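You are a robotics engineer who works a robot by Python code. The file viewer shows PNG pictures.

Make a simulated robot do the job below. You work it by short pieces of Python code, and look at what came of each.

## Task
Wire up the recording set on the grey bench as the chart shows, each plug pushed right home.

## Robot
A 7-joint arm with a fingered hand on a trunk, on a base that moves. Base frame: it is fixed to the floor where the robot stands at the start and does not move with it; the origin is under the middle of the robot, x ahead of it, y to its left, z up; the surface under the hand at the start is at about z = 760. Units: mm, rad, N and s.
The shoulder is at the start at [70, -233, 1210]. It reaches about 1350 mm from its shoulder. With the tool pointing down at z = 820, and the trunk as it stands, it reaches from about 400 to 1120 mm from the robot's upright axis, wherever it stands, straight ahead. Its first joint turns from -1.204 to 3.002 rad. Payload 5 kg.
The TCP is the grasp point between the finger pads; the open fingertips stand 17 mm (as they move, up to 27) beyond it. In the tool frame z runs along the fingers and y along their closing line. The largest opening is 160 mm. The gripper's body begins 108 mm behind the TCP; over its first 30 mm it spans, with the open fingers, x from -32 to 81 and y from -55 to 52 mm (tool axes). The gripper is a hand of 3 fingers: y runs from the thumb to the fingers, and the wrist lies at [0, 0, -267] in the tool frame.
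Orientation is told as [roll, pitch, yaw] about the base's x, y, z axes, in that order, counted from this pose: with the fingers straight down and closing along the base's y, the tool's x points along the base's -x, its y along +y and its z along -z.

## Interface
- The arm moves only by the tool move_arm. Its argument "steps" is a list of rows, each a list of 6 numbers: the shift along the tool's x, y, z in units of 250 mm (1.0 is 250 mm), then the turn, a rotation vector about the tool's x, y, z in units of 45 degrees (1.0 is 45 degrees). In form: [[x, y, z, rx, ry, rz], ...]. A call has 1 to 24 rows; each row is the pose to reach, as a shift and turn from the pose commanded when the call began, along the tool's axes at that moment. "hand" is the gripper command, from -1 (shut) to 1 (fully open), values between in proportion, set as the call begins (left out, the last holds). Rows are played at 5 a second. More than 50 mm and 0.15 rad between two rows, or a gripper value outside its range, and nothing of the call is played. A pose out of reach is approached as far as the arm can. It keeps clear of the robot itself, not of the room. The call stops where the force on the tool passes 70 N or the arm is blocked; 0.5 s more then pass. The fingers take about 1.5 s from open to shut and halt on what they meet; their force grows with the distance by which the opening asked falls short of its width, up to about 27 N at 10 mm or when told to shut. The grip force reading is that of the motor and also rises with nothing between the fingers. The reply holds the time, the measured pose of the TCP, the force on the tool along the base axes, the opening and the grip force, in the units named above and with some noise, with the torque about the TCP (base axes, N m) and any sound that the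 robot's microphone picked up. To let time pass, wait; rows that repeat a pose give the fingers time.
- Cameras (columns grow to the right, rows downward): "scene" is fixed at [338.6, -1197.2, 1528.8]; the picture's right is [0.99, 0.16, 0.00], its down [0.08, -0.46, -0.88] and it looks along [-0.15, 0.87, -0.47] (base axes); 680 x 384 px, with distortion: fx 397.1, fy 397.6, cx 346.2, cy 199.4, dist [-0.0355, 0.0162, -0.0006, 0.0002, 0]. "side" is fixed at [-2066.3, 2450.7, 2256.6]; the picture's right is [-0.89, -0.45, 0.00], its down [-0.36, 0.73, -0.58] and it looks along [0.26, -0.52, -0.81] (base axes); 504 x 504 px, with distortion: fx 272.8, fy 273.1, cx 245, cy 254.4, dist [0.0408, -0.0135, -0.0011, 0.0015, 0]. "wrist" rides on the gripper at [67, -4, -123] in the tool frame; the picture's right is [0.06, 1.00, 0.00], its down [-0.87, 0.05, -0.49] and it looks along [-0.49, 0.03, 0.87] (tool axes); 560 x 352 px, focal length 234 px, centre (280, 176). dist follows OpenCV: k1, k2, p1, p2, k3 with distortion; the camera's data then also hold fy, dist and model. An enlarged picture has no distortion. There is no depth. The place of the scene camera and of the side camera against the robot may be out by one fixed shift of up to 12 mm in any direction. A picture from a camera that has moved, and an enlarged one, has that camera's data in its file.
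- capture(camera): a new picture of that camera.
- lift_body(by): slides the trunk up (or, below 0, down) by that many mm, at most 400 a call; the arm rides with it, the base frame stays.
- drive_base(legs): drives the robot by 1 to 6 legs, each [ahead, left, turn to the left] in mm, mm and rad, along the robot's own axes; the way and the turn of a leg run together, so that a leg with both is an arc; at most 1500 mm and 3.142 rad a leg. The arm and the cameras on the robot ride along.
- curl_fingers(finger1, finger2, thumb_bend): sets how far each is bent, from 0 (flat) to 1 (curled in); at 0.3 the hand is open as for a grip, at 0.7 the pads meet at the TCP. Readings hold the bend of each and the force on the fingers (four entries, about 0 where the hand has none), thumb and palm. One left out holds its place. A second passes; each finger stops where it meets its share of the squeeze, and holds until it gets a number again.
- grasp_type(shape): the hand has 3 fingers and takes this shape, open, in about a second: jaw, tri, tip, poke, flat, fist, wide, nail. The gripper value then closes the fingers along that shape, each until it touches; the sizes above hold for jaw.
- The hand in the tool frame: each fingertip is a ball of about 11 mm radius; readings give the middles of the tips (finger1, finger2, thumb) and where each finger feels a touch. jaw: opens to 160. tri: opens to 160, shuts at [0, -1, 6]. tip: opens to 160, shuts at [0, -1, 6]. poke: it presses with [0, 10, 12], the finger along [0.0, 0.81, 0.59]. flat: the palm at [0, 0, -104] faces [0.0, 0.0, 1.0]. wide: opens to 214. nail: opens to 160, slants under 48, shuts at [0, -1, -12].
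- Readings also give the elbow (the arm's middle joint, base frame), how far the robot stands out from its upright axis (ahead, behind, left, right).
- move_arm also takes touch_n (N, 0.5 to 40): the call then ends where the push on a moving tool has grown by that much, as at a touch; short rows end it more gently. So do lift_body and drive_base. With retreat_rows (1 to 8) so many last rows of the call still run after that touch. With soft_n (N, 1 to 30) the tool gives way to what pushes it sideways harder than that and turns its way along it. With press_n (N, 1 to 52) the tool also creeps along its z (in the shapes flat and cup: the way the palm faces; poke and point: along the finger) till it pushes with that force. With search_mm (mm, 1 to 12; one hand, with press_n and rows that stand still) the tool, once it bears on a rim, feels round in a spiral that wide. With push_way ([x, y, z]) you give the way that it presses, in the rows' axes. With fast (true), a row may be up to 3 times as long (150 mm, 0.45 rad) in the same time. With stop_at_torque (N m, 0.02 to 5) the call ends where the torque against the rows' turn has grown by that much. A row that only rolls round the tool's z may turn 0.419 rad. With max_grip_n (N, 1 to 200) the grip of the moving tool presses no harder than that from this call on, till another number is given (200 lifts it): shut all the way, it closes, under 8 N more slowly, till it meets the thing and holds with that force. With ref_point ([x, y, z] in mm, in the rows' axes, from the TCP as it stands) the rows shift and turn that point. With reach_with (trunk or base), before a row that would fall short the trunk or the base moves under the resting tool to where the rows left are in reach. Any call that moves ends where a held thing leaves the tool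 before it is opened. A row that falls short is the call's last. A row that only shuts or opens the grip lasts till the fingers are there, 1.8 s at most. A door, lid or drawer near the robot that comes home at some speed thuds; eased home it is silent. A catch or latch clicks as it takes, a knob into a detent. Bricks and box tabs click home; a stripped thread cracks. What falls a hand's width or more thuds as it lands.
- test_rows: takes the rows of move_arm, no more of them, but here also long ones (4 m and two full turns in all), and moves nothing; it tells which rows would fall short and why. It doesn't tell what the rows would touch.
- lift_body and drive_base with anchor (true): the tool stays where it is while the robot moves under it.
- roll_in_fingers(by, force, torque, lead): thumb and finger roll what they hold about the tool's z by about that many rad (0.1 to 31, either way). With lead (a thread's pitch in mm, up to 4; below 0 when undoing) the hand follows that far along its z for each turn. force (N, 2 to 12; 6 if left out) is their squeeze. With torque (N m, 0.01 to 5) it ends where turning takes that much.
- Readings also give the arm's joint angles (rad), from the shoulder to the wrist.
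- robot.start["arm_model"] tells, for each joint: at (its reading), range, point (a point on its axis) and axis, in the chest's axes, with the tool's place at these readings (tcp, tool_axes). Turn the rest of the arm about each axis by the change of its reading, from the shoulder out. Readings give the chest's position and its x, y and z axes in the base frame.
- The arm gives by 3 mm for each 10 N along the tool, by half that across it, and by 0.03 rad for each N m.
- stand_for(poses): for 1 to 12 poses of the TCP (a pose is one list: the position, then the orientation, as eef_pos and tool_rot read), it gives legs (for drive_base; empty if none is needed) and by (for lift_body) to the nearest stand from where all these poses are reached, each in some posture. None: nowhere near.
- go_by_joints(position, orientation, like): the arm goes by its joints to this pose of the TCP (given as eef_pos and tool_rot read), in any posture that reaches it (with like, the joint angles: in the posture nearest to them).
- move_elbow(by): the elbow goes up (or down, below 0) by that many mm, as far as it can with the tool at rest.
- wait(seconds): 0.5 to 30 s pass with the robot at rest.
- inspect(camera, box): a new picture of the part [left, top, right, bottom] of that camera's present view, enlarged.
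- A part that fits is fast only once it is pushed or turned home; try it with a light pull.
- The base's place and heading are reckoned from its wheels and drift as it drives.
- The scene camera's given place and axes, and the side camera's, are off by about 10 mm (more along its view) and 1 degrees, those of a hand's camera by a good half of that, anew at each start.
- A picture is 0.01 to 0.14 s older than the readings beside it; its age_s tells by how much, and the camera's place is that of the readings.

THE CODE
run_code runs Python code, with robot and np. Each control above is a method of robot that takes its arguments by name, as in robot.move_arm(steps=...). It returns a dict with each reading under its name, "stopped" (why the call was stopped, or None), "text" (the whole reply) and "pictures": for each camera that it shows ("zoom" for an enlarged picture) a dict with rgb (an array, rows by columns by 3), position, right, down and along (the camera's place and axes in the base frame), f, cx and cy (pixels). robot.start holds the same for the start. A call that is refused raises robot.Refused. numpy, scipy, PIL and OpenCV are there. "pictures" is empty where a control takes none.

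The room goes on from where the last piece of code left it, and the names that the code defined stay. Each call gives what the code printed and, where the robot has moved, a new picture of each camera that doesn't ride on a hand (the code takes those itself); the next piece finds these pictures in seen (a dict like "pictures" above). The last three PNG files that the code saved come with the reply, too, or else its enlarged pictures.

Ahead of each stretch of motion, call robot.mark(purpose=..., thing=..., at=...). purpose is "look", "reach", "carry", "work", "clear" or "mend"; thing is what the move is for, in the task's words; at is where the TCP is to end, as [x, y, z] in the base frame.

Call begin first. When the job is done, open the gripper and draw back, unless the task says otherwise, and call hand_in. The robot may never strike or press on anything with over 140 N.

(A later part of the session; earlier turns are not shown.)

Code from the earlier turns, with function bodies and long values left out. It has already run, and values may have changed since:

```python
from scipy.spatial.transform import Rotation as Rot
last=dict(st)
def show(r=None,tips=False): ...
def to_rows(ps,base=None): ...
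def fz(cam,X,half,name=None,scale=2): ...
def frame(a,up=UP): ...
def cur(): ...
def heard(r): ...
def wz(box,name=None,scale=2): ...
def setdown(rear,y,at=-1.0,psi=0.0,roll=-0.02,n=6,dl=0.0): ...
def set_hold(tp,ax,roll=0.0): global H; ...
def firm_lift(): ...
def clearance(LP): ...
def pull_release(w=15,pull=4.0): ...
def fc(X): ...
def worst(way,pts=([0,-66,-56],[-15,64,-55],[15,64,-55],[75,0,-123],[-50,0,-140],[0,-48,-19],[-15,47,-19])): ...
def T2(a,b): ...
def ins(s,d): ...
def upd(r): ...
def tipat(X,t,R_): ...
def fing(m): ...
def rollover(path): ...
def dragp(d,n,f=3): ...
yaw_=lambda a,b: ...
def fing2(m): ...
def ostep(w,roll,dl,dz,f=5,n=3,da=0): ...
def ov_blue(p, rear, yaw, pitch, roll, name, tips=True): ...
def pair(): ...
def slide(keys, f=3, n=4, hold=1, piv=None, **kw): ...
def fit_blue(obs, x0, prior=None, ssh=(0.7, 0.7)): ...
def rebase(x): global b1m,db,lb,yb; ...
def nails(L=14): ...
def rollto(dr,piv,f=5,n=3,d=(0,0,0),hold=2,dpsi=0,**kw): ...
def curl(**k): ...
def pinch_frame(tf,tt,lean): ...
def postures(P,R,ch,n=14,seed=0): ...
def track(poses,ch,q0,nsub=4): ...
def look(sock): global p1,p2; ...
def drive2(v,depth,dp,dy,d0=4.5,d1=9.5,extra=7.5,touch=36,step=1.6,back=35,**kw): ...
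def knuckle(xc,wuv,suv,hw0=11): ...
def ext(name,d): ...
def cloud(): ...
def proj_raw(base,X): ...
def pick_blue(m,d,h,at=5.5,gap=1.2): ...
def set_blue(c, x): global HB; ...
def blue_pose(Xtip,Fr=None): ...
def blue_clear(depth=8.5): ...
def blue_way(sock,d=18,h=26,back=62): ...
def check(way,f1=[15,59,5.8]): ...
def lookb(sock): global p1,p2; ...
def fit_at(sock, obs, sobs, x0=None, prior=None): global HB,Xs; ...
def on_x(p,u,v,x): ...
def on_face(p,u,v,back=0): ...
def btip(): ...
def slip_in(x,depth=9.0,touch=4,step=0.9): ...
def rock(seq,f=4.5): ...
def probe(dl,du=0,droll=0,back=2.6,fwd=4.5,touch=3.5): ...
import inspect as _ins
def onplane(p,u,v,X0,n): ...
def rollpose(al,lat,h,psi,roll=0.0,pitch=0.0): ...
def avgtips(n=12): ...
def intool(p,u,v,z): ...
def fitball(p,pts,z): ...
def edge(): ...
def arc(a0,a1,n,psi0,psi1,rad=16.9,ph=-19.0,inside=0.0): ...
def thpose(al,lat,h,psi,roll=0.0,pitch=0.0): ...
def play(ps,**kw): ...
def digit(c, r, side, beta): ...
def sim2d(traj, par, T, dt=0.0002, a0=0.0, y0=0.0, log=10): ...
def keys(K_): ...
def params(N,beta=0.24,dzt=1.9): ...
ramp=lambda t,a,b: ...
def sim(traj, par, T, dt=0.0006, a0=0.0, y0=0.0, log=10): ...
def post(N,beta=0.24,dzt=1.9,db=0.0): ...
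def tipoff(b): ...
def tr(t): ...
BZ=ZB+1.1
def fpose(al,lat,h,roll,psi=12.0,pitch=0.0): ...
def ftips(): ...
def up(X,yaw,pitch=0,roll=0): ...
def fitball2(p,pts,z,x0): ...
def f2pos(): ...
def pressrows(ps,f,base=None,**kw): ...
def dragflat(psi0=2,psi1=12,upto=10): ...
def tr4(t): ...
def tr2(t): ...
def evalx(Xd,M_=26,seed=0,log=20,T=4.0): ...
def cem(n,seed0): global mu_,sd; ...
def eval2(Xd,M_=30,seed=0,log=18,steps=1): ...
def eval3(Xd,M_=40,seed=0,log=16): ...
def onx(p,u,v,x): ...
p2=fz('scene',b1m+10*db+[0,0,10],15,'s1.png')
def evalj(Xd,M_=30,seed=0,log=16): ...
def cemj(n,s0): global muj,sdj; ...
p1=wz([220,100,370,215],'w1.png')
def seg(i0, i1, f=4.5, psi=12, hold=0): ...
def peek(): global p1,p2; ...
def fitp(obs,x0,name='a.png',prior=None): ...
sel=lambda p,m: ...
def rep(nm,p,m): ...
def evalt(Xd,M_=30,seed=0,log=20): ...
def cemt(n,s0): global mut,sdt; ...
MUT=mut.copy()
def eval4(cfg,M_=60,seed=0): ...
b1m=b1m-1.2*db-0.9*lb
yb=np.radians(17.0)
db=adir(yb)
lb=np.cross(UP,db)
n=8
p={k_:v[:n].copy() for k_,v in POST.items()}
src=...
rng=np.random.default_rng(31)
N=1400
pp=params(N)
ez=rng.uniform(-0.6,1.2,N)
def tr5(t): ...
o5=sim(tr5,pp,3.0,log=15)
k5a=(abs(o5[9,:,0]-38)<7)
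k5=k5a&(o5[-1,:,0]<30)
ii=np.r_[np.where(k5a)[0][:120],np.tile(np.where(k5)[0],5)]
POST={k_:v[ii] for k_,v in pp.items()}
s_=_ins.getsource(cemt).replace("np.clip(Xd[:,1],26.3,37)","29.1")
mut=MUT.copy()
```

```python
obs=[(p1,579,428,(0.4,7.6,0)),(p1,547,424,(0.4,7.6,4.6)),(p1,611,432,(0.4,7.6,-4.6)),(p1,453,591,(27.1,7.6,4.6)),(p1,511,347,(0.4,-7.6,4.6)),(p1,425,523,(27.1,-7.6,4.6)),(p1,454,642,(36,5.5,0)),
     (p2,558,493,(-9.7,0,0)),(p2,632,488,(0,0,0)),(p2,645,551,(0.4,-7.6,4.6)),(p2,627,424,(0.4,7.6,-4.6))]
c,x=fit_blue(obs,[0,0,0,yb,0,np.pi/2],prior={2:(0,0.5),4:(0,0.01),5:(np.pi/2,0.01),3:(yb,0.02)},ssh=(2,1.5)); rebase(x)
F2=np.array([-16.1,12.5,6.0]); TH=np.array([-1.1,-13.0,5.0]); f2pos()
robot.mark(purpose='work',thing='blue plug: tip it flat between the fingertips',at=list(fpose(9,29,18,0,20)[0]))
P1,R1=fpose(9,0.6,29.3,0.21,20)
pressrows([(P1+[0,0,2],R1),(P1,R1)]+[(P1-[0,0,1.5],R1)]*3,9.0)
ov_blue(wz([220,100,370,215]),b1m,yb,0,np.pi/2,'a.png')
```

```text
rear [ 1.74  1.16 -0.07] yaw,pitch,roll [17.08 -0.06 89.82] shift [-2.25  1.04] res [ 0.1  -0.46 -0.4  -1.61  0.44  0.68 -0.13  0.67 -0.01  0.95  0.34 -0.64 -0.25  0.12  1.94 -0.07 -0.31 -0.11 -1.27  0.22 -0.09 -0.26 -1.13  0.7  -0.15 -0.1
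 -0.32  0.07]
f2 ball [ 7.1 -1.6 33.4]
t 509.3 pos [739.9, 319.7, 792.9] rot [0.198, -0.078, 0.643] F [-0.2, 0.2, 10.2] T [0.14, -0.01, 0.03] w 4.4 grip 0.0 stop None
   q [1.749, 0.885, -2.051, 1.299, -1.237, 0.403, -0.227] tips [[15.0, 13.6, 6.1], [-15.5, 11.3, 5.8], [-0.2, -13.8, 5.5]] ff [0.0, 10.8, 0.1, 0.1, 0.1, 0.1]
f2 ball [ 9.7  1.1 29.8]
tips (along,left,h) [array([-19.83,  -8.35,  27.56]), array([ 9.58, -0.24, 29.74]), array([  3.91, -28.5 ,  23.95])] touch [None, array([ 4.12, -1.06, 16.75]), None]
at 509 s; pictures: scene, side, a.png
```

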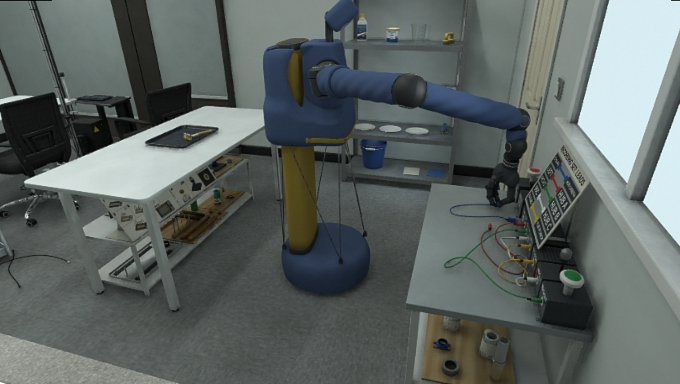

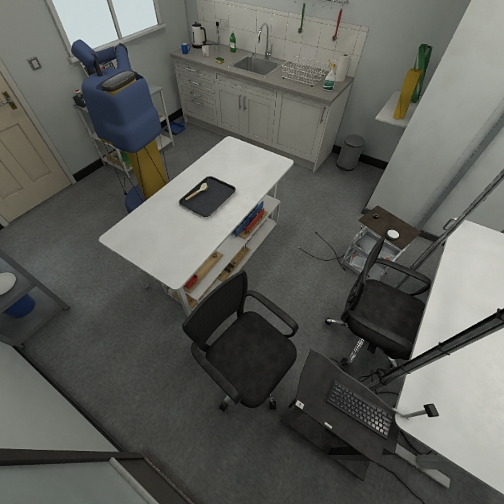

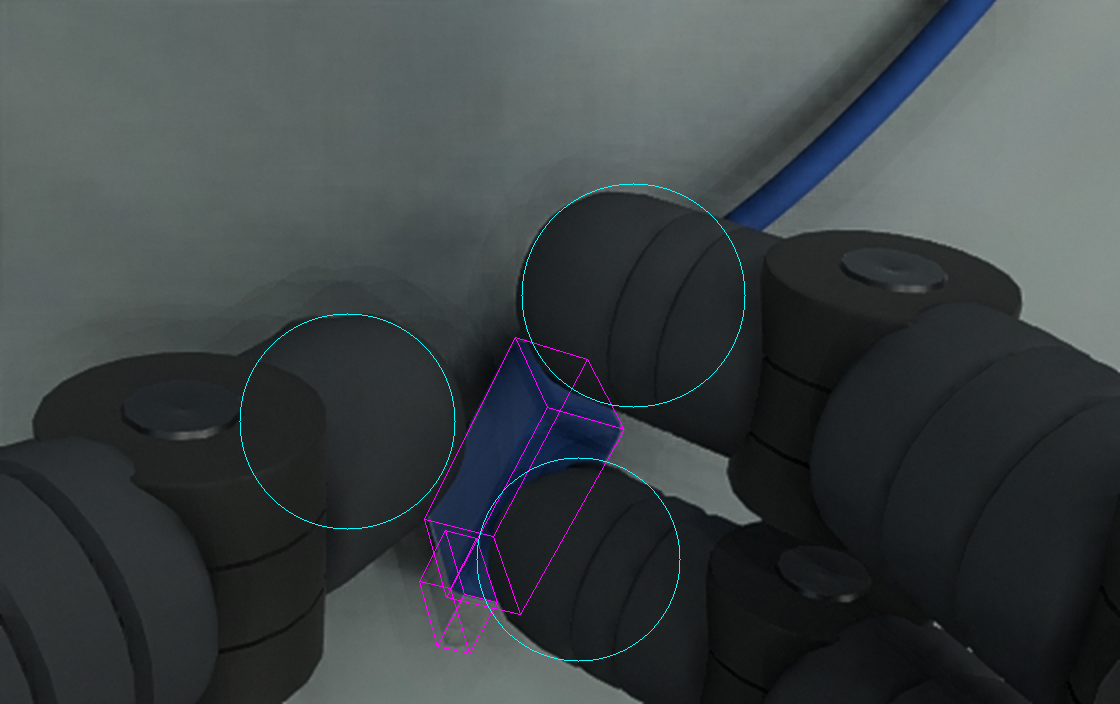

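```python
PL=dict(T=[0,2,4,6,8,10,12,14,16],y=[0,5.1,10.6,16.5,23.2,28.4,33.8,35.4,34.2],z=[0,-.5,-1.6,-3.5,-5.3,-6.8,-7.6,-8.4,-9.2],r=[.21,.21,.21,.21,.15,.1,.08,.06,0])
seg(0,10,f=9.0,hold=1); peek()
```

```text
t 512.0 pos [731.8, 343.2, 781.4] rot [0.086, -0.031, 0.645] F [0.2, -4.8, 11.0] T [-0.09, -0.03, -0.01] w 4.4 grip 0.1 stop None
   q [1.754, 0.878, -2.044, 1.419, -1.236, 0.246, -0.103] tips [[15.1, 11.2, 6.2], [-14.6, 12.9, 6.4], [-0.2, -13.8, 5.5]] ff [0.0, 1.2, 0.0, 0.0, 8.6, 0.0]
f2 ball [ 8.9 26.6 18.2]
tips (along,left,h) [array([-20.03,  14.83,  16.95]), array([ 7.31, 26.51, 17.82]), array([ 2.87, -3.45, 15.99])] touch [None, array([ 7.54, 19.14, 14.14]), array([ 3.18,  3.26, 10.37])]
at 512 s; pictures: scene, side, w1.png, s1.png
```

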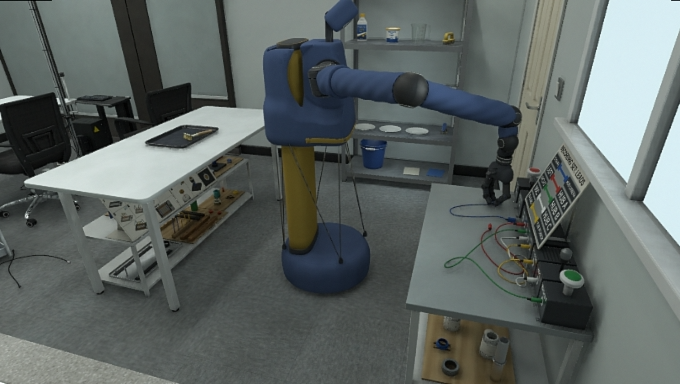

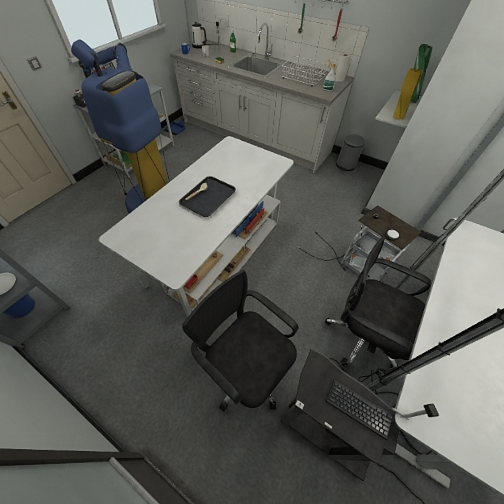

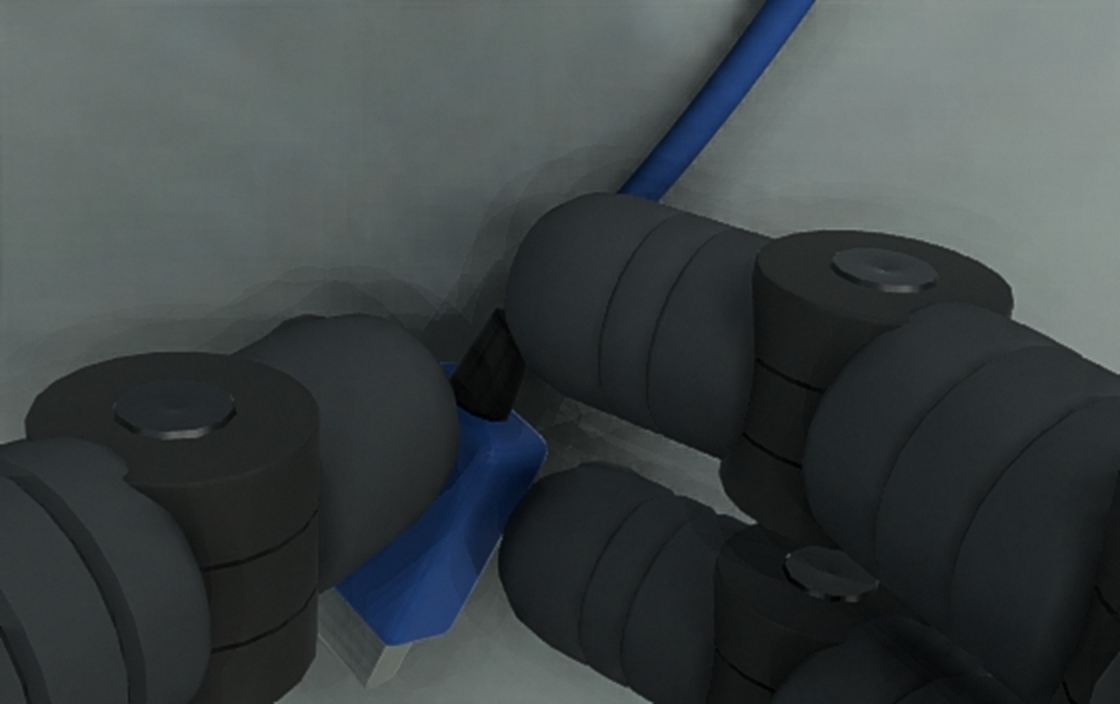

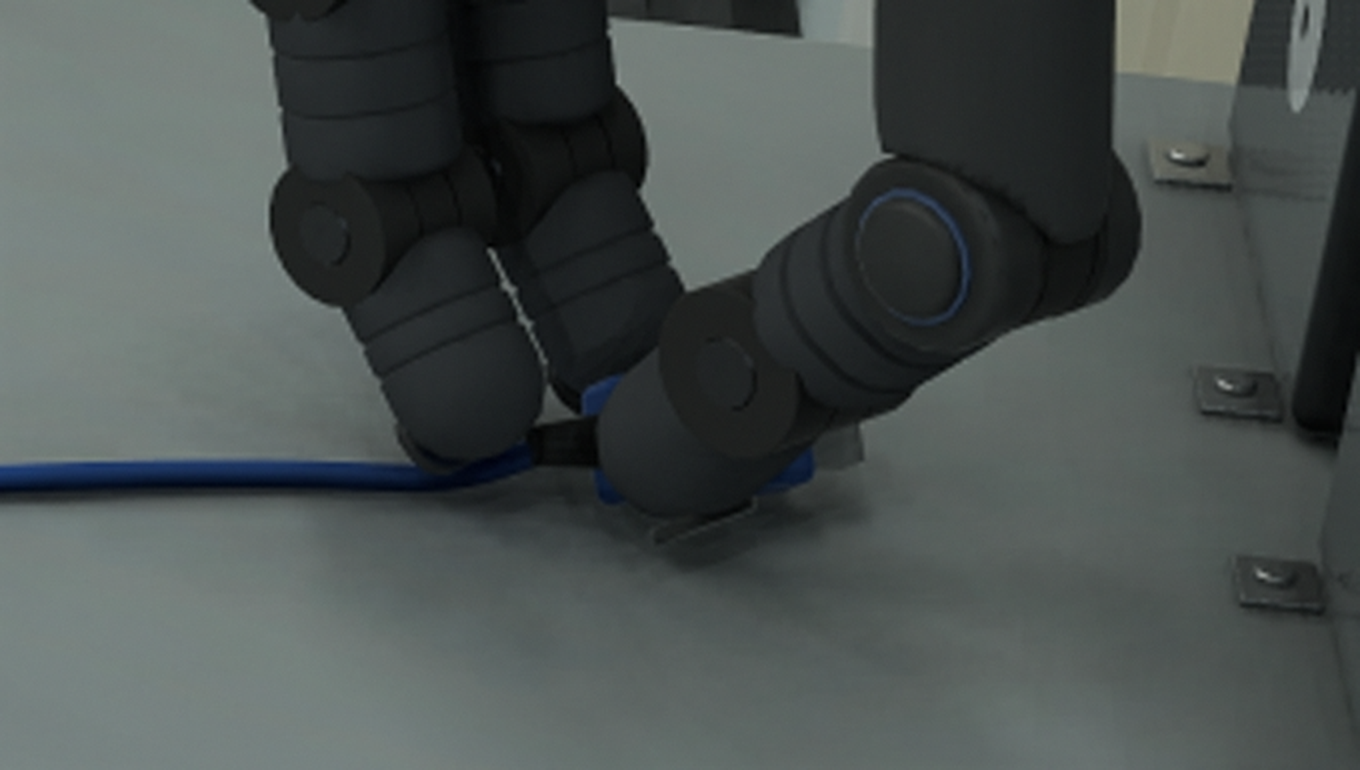

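```python
import inspect as _ins
peek()
```

```text
at 512 s; pictures: w1.png, s1.png
```

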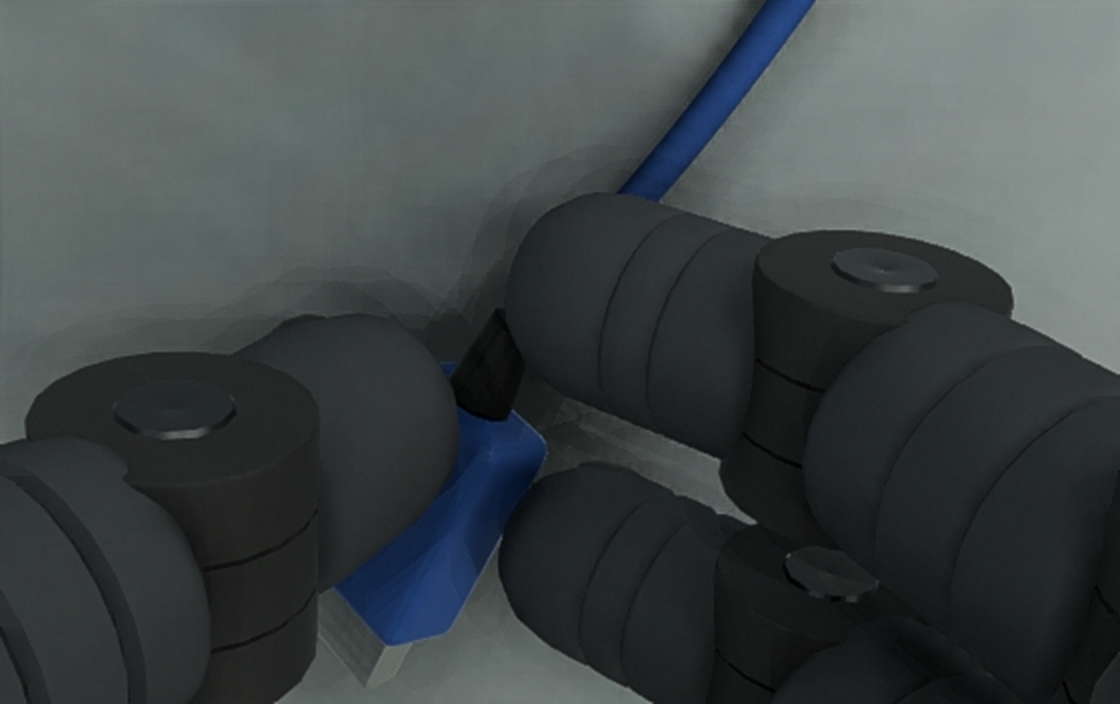

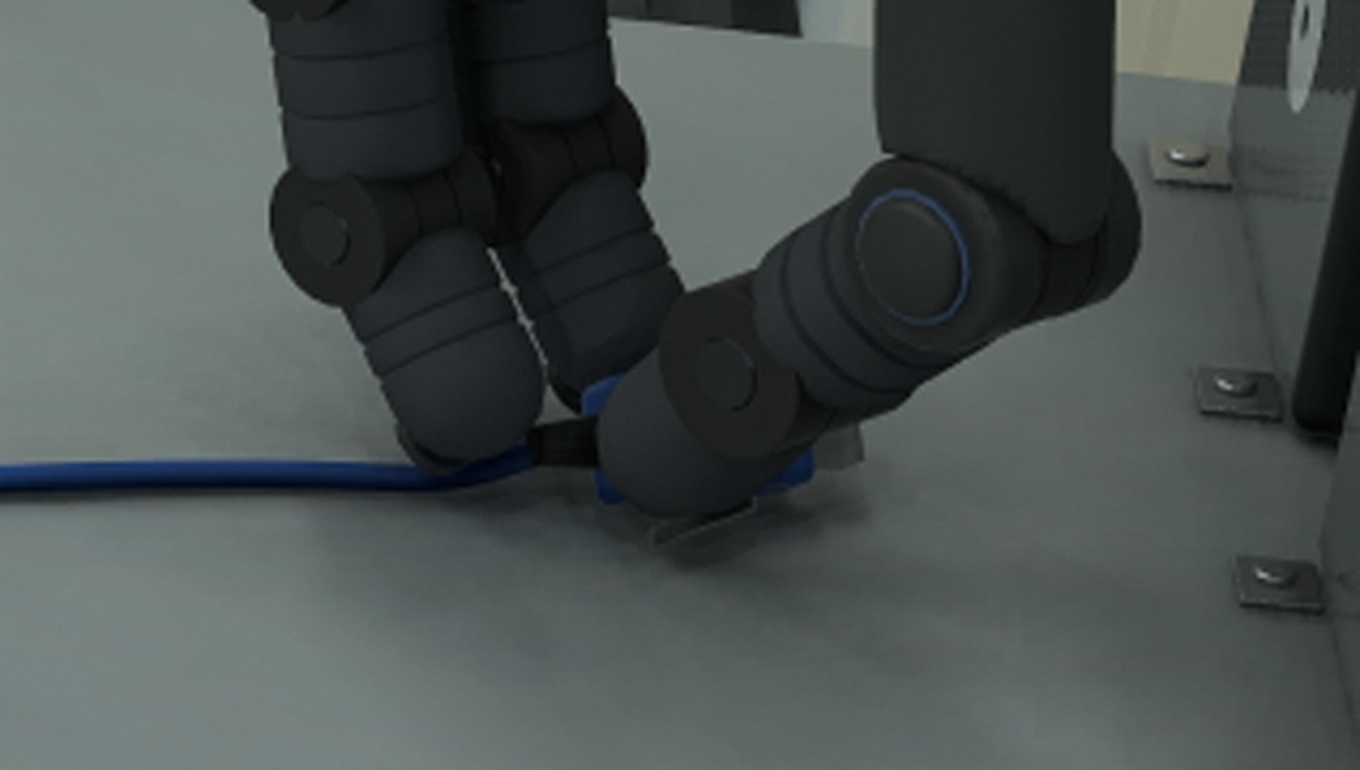

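```python
p1=wz([255,145,315,205+10],'w1.png')
print(p1['rgb'].shape,p1['f'],p1['cx'],p1['cy'])
p1b=wz([220,110,370,230],'w2.png')
print(p1b['rgb'].shape)
show(); print(last.keys())
```

```text
(352, 560, 3) 1178.5 254.9 155.9
(352, 560, 3)
t 512.0 pos [731.8, 343.2, 781.4] rot [0.086, -0.031, 0.645] F [0.2, -4.8, 11.0] T [-0.09, -0.03, -0.01] w 4.4 grip 0.1 stop None
   q [1.754, 0.878, -2.044, 1.419, -1.236, 0.246, -0.103] tips [[15.1, 11.2, 6.2], [-14.6, 12.9, 6.4], [-0.2, -13.8, 5.5]] ff [0.0, 1.2, 0.0, 0.0, 8.6, 0.0]
dict_keys(['stopped', 'text', 't', 'eef_pos', 'tool_rot', 'wrist_force', 'ft_torque', 'width', 'gripper_force', 'shape', 'bend', 'finger forces', 'fingertips', 'touch', 'joint angles', 'elbow', "joints allow a turn about the tool's z of", 'trunk travel left (down, up)', 'robot x, y, heading', 'stands out', 'chest position', 'chest axes', 'pictures', 'R', 'P', 'cam'])
at 512 s; pictures: w1.png, w2.png
```

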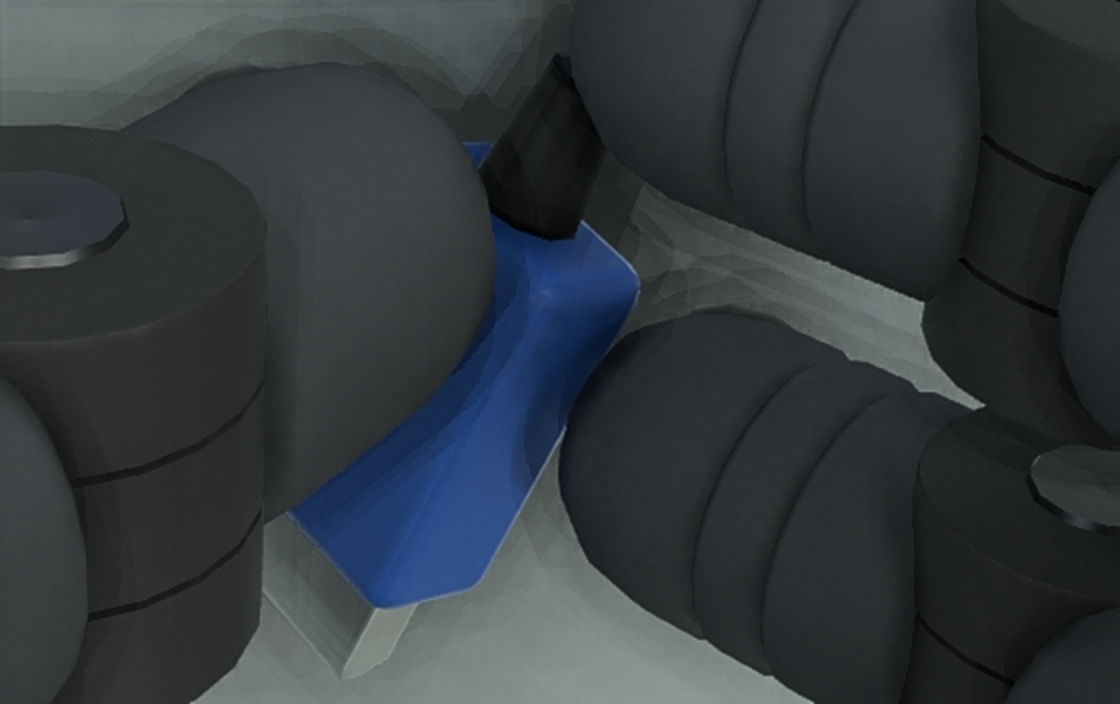

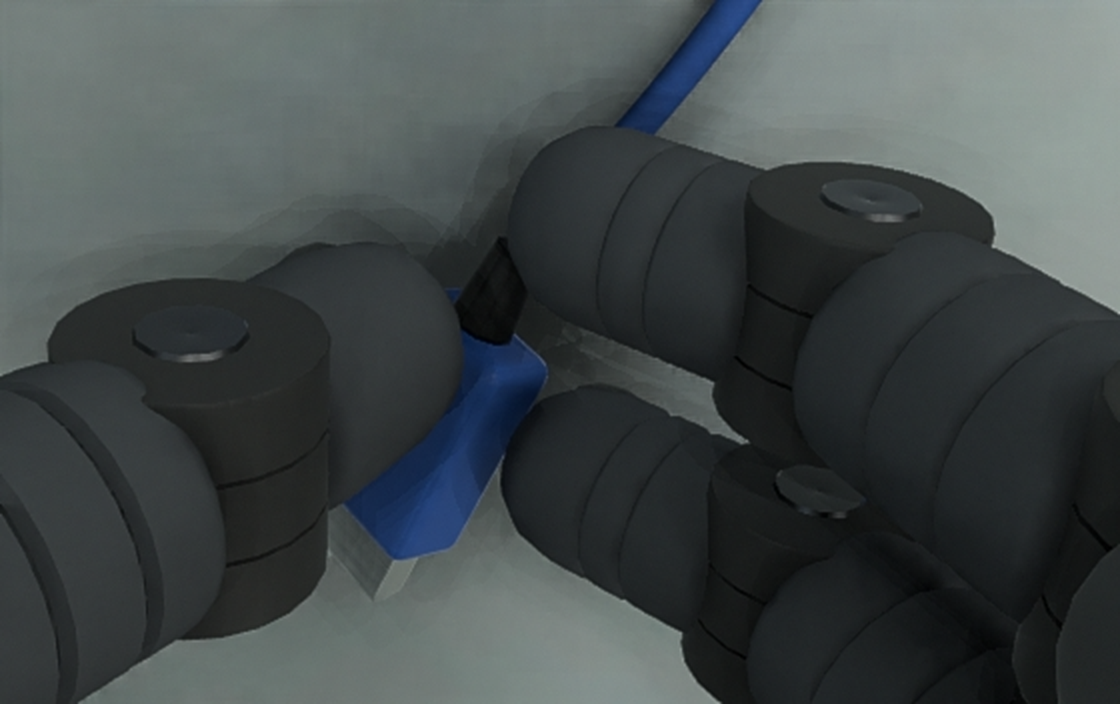

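```python
obs=[(p1,375,612,(27.5,8,5)),(p1,478,590,(27.5,8,-5)),(p1,548,292,(0,8,5)),(p1,643,272,(0,8,-5)),(p1,343,679,(36.5,6.5,2.25)),(p1,388,662,(36.5,6.5,-2.25)),(p1,490,141,(0,-8,-5))]
c,x,Fp=fitp(obs,[0,10,8,yb,0,0.9],prior={2:(8.5,1.0)})
print(b1m,np.degrees(yb),BZ)
```

```text
rear [-3.47  7.69  7.37] yaw,pitch,roll [17.93  5.13 50.92] shift [-1.49  0.79] res [-0.27  0.91  0.12 -0.87 -0.69  0.89  0.89  0.54 -0.25  0.71  0.07  0.75  0.19 -2.66 -0.3   0.16  0.03 -0.02 -1.13]
(0, 8, 5) [-2.6  8.9 24.6] (0, -8, 5) [-3.6 -1.2 12.2] (0, -8, -5) [-4.3  6.5  5.9] (27.5, -8, -5) [23.1  6.9  3.5] (27.5, 8, -5) [24.1 17.  15.9] 
in the plug frame: f2 [ 12.3  15.  -12. ] thumb [ 6.6 -5.   9.1]
[738.68 346.52 768.3 ] 17.083957812567878 760.4
at 512 s; pictures: a.png
```

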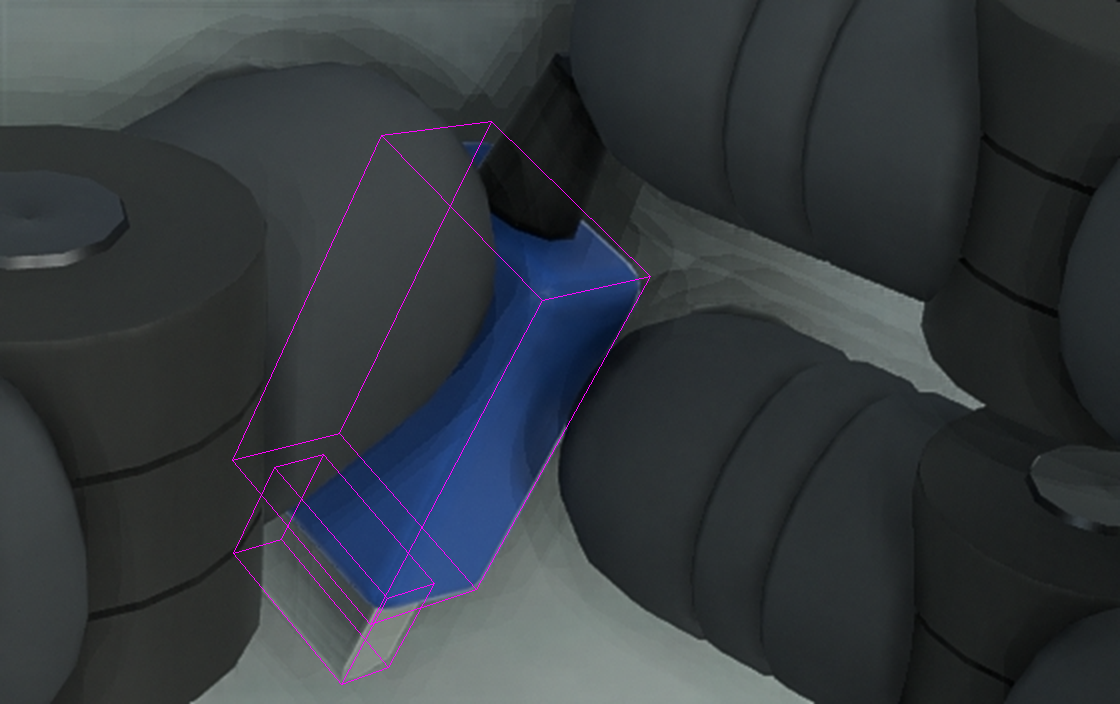

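```python
c,x,Fp=fitp(obs,[0,10,1,yb,0,0.9],prior={2:(1.4,0.7),4:(0,0.03)})
print(last['touch'])
ftips()
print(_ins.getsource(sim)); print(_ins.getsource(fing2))
```

```text
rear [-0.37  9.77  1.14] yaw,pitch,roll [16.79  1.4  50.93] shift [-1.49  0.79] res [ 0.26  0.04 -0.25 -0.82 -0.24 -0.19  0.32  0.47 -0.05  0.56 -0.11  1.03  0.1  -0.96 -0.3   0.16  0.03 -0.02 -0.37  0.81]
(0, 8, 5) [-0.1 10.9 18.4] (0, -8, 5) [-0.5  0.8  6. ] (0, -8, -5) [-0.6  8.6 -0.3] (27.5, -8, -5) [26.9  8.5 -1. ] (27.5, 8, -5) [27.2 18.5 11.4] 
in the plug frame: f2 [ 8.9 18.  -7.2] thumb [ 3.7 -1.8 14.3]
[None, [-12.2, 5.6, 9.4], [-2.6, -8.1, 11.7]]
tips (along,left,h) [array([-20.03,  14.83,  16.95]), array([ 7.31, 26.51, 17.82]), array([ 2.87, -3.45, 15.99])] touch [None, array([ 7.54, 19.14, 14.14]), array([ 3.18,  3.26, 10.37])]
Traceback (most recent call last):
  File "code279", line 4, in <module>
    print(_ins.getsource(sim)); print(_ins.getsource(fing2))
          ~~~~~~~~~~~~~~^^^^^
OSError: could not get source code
at 512 s; pictures: a.png
```

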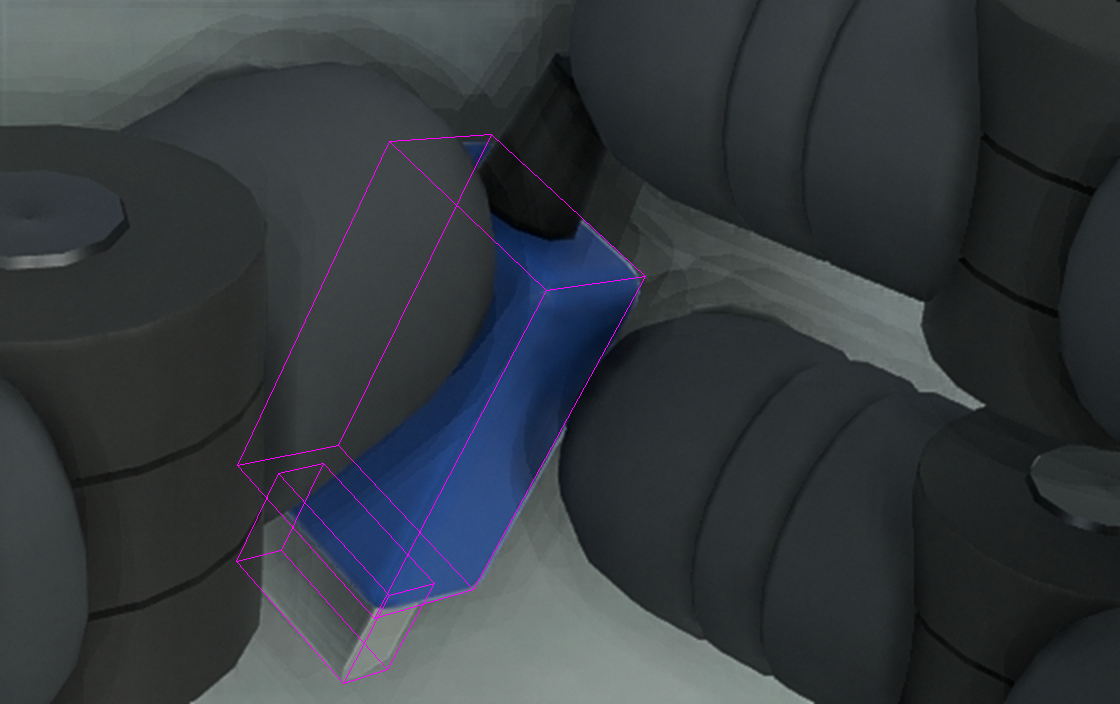

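```python
P,R=cur()
robot.mark(purpose='work',thing='blue plug (lay it flat for the CAMERA socket)',at=[float(v) for v in P+10.5*lb+[0,0,2.3]])
ys=np.linspace(0,10.5,11)[1:]
zs=np.interp(ys,[0,2,3.8,5.5,7.2,9,10.5],[0,0.6,1.1,1.6,2.0,2.1,2.1])
ps=[(P+y*lb+[0,0,z],R) for y,z in zip(ys,zs)]
r=pressrows(ps,10)
p1=wz([240,135,335,215],'w1.png'); p2=fz('scene',b1m+10*db+14*lb+[0,0,8],13,'s1.png')
```

```text
t 514.4 pos [728.3, 353.4, 783.0] rot [0.085, -0.032, 0.643] F [0.6, -4.3, 9.9] T [-0.1, -0.03, -0.01] w 3.8 grip 0.0 stop None
   q [1.752, 0.878, -2.037, 1.44, -1.237, 0.237, -0.08] tips [[15.6, 12.9, 6.3], [-15.2, 13.2, 7.2], [-0.2, -13.8, 5.5]] ff [0.1, 1.4, 0.0, 0.1, 11.0, 0.1]
f2 ball [ 8.9 37.5 19.3]
tips (along,left,h) [array([-21.06,  27.22,  18.03]), array([ 7.82, 37.99, 18.14]), array([ 2.87,  7.47, 17.08])] touch [None, array([ 7.03, 30.98, 12.18]), array([ 2.57, 12.64, 11.82])]
at 514 s; pictures: scene, side, w1.png, s1.png
```

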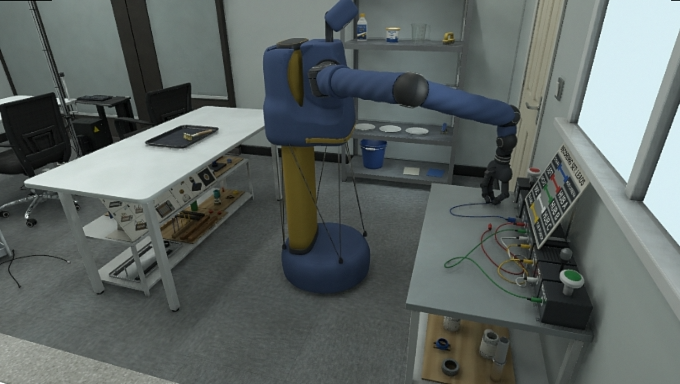

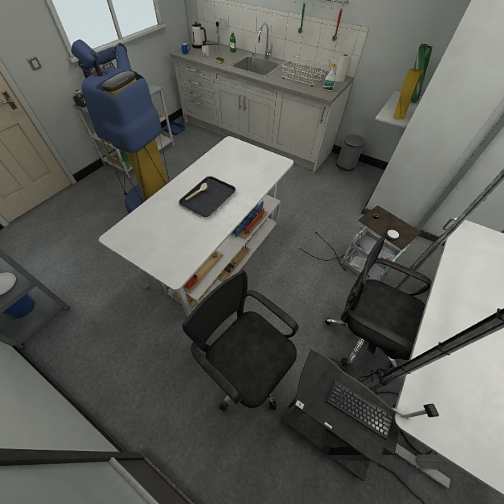

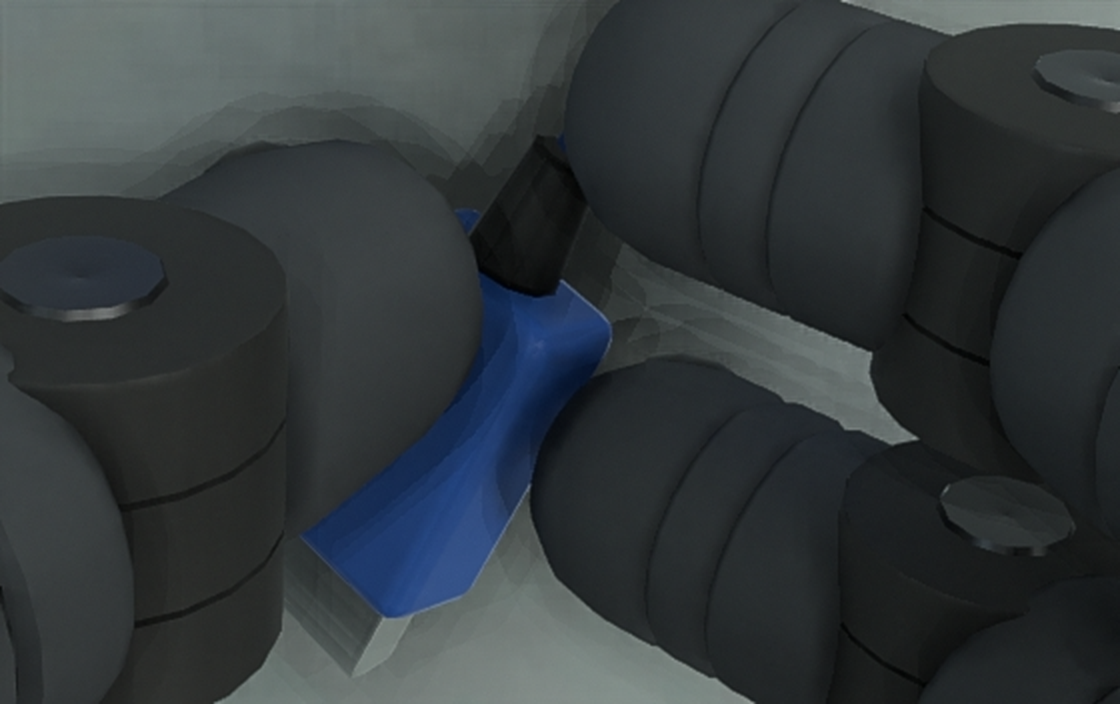

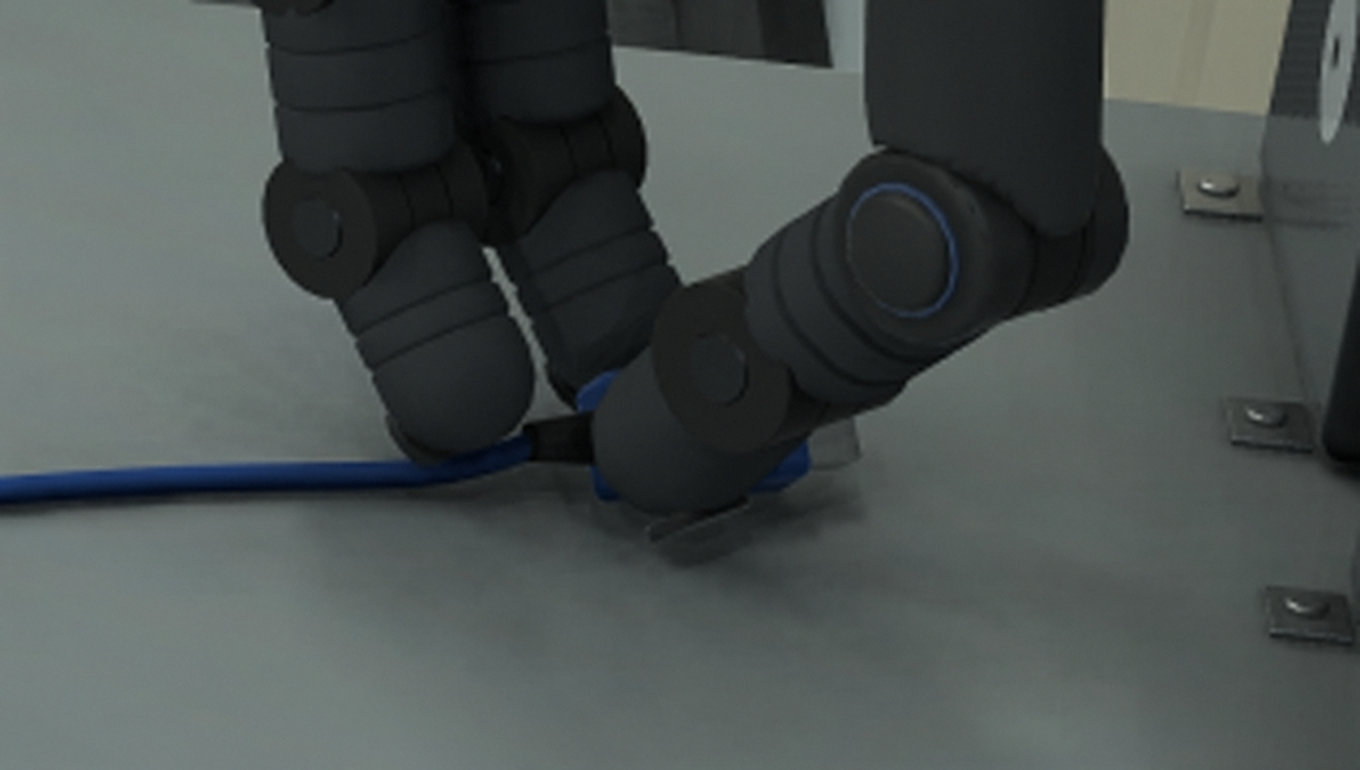

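```python
obs=[(p1,389,620,(27.5,8,5)),(p1,468,595,(27.5,8,-5)),(p1,540,345,(0,8,5)),(p1,614,326,(0,8,-5)),(p1,354,676,(36.5,6.5,2.25)),(p1,390,657,(36.5,6.5,-2.25)),(p1,476,208,(0,-8,-5))]
c,x,Fp=fitp(obs,[0,20,1,yb,0,0.9],prior={2:(1.4,0.7),4:(0,0.03)})
print(last['wrist_force'],last['ft_torque'],last['finger forces'],last['bend'])
F_=frame(db).T@np.array(last['wrist_force']); print(F_)
print(type(POST), POST[:3] if not isinstance(POST,dict) else POST.keys())
```

```text
rear [ 0.05 21.43  1.08] yaw,pitch,roll [16.    1.87 46.61] shift [-1.49  0.79] res [-0.2   0.02 -0.14 -0.78 -0.09 -0.01  0.58  0.05 -0.02  0.48 -0.04  1.25 -0.07 -0.85 -0.3   0.16  0.03 -0.02 -0.46  1.09]
(0, 8, 5) [ 0.4 23.3 18.2] (0, -8, 5) [-0.2 12.3  6.6] (0, -8, -5) [-0.3 19.6 -0.3] (27.5, -8, -5) [27.2 19.1 -1.2] (27.5, 8, -5) [27.8 30.  10.5] 
in the plug frame: f2 [ 8.2 18.9 -4.5] thumb [ 3.4 -2.5 15.4]
[0.6, -4.3, 9.9] [-0.1, -0.03, -0.01] [0.1, 1.4, 0.0, 0.1, 11.0, 0.1] [0.69, 0.69, 0.69]
[-0.69 -4.29  9.9 ]
<class 'dict'> dict_keys(['mb', 'mn', 'mp', 'W', 'k', 'kl', 'drag', 'g', 'beta', 'dzt', 'tau', 'db', 'rho', 'bt'])
at 514 s; pictures: a.png
```

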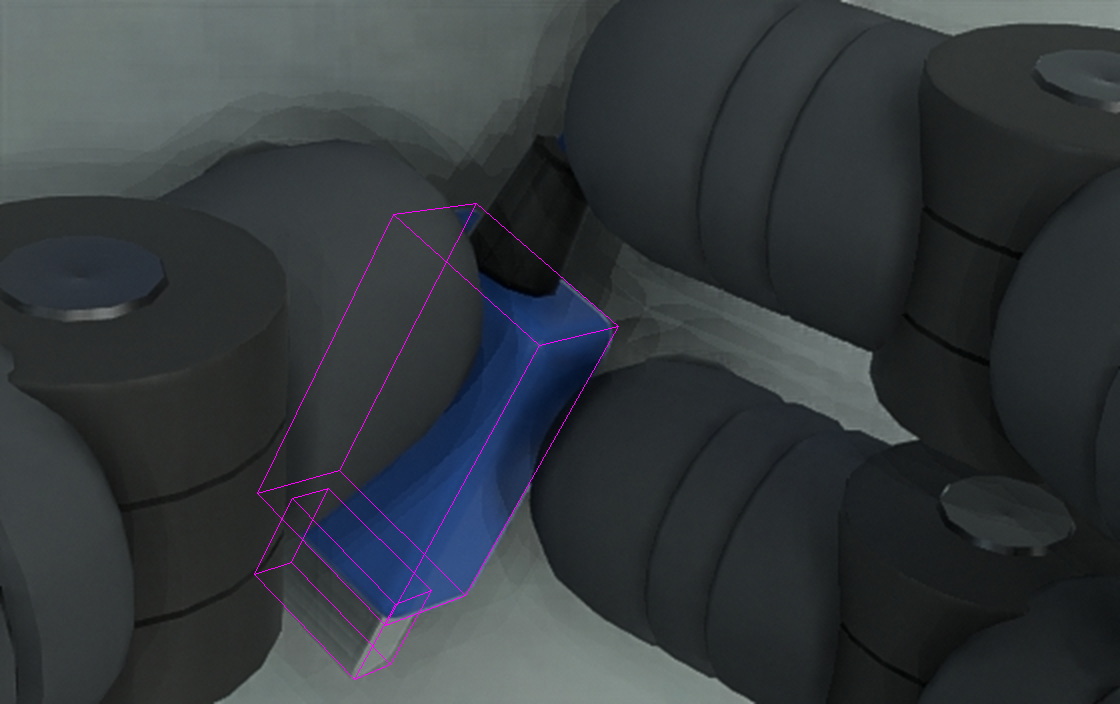

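```python
def tpose(Xt,droll,R):
    return tipat(Xt,TH,Rot.from_rotvec(db*droll).as_matrix()@R)
P,R=cur(); Xt=P+R@TH
ys=[1.0,2.2,3.4,4.6,5.8,7,8.2,9.4,10.6,11.8,13,14.2,15.4]
zs=[0.1,0.3,0.6,0.9,1.3,1.6,1.9,2.2,2.4,2.6,2.7,2.7,2.7]
rs=[-0.03,-0.06,-0.09,-0.12,-0.15,-0.16,-0.16,-0.16,-0.16,-0.16,-0.16,-0.16,-0.16]
ps=[tpose(Xt+y*lb+[0,0,z],r_,R) for y,z,r_ in zip(ys,zs,rs)]
print(robot.test_rows(steps=to_rows(ps))['text'])
for k_ in ['k','mb','mp','tau']: print(k_,np.percentile(POST[k_],[10,50,90]))
robot.mark(purpose='work',thing='blue plug (lay it flat for the CAMERA socket)',at=[float(v) for v in ps[-1][0]])
r=pressrows(ps,15)
p1=wz([240,135,335,215],'w1.png'); p2=fz('scene',b1m+10*db+30*lb+[0,0,8],13,'s1.png')
```

```text
every row is in reach
fingertips at the last pose, as now bent (base frame): [[703.0, 372.0, 774.0], [727.0, 390.0, 773.0], [732.0, 360.0, 776.0]]
k [ 1.96  7.03 10.86]
mb [0.51 0.63 0.76]
mp [0.47 0.64 0.71]
tau [0.01 0.04 0.07]
t 517.5 pos [724.9, 369.5, 782.2] rot [-0.067, 0.02, 0.647] F [2.2, -8.1, 16.9] T [-0.23, -0.15, -0.04] w 9.3 grip 7.2 stop None
   q [1.768, 0.846, -2.051, 1.536, -1.264, 0.07, 0.031] tips [[14.8, 10.9, 5.0], [-14.4, 9.9, 5.1], [0.1, -14.2, 3.2]] ff [0.0, 0.2, 0.0, 0.0, 18.8, 0.0]
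f2 ball [ 9.6 52.3 14.8]
tips (along,left,h) [array([-18.95,  40.29,  16.48]), array([ 8.84, 49.31, 15.87]), array([ 3.44, 21.9 , 19.68])] touch [None, None, array([ 3.72, 22.95, 10.49])]
at 518 s; pictures: scene, side, w1.png, s1.png
```

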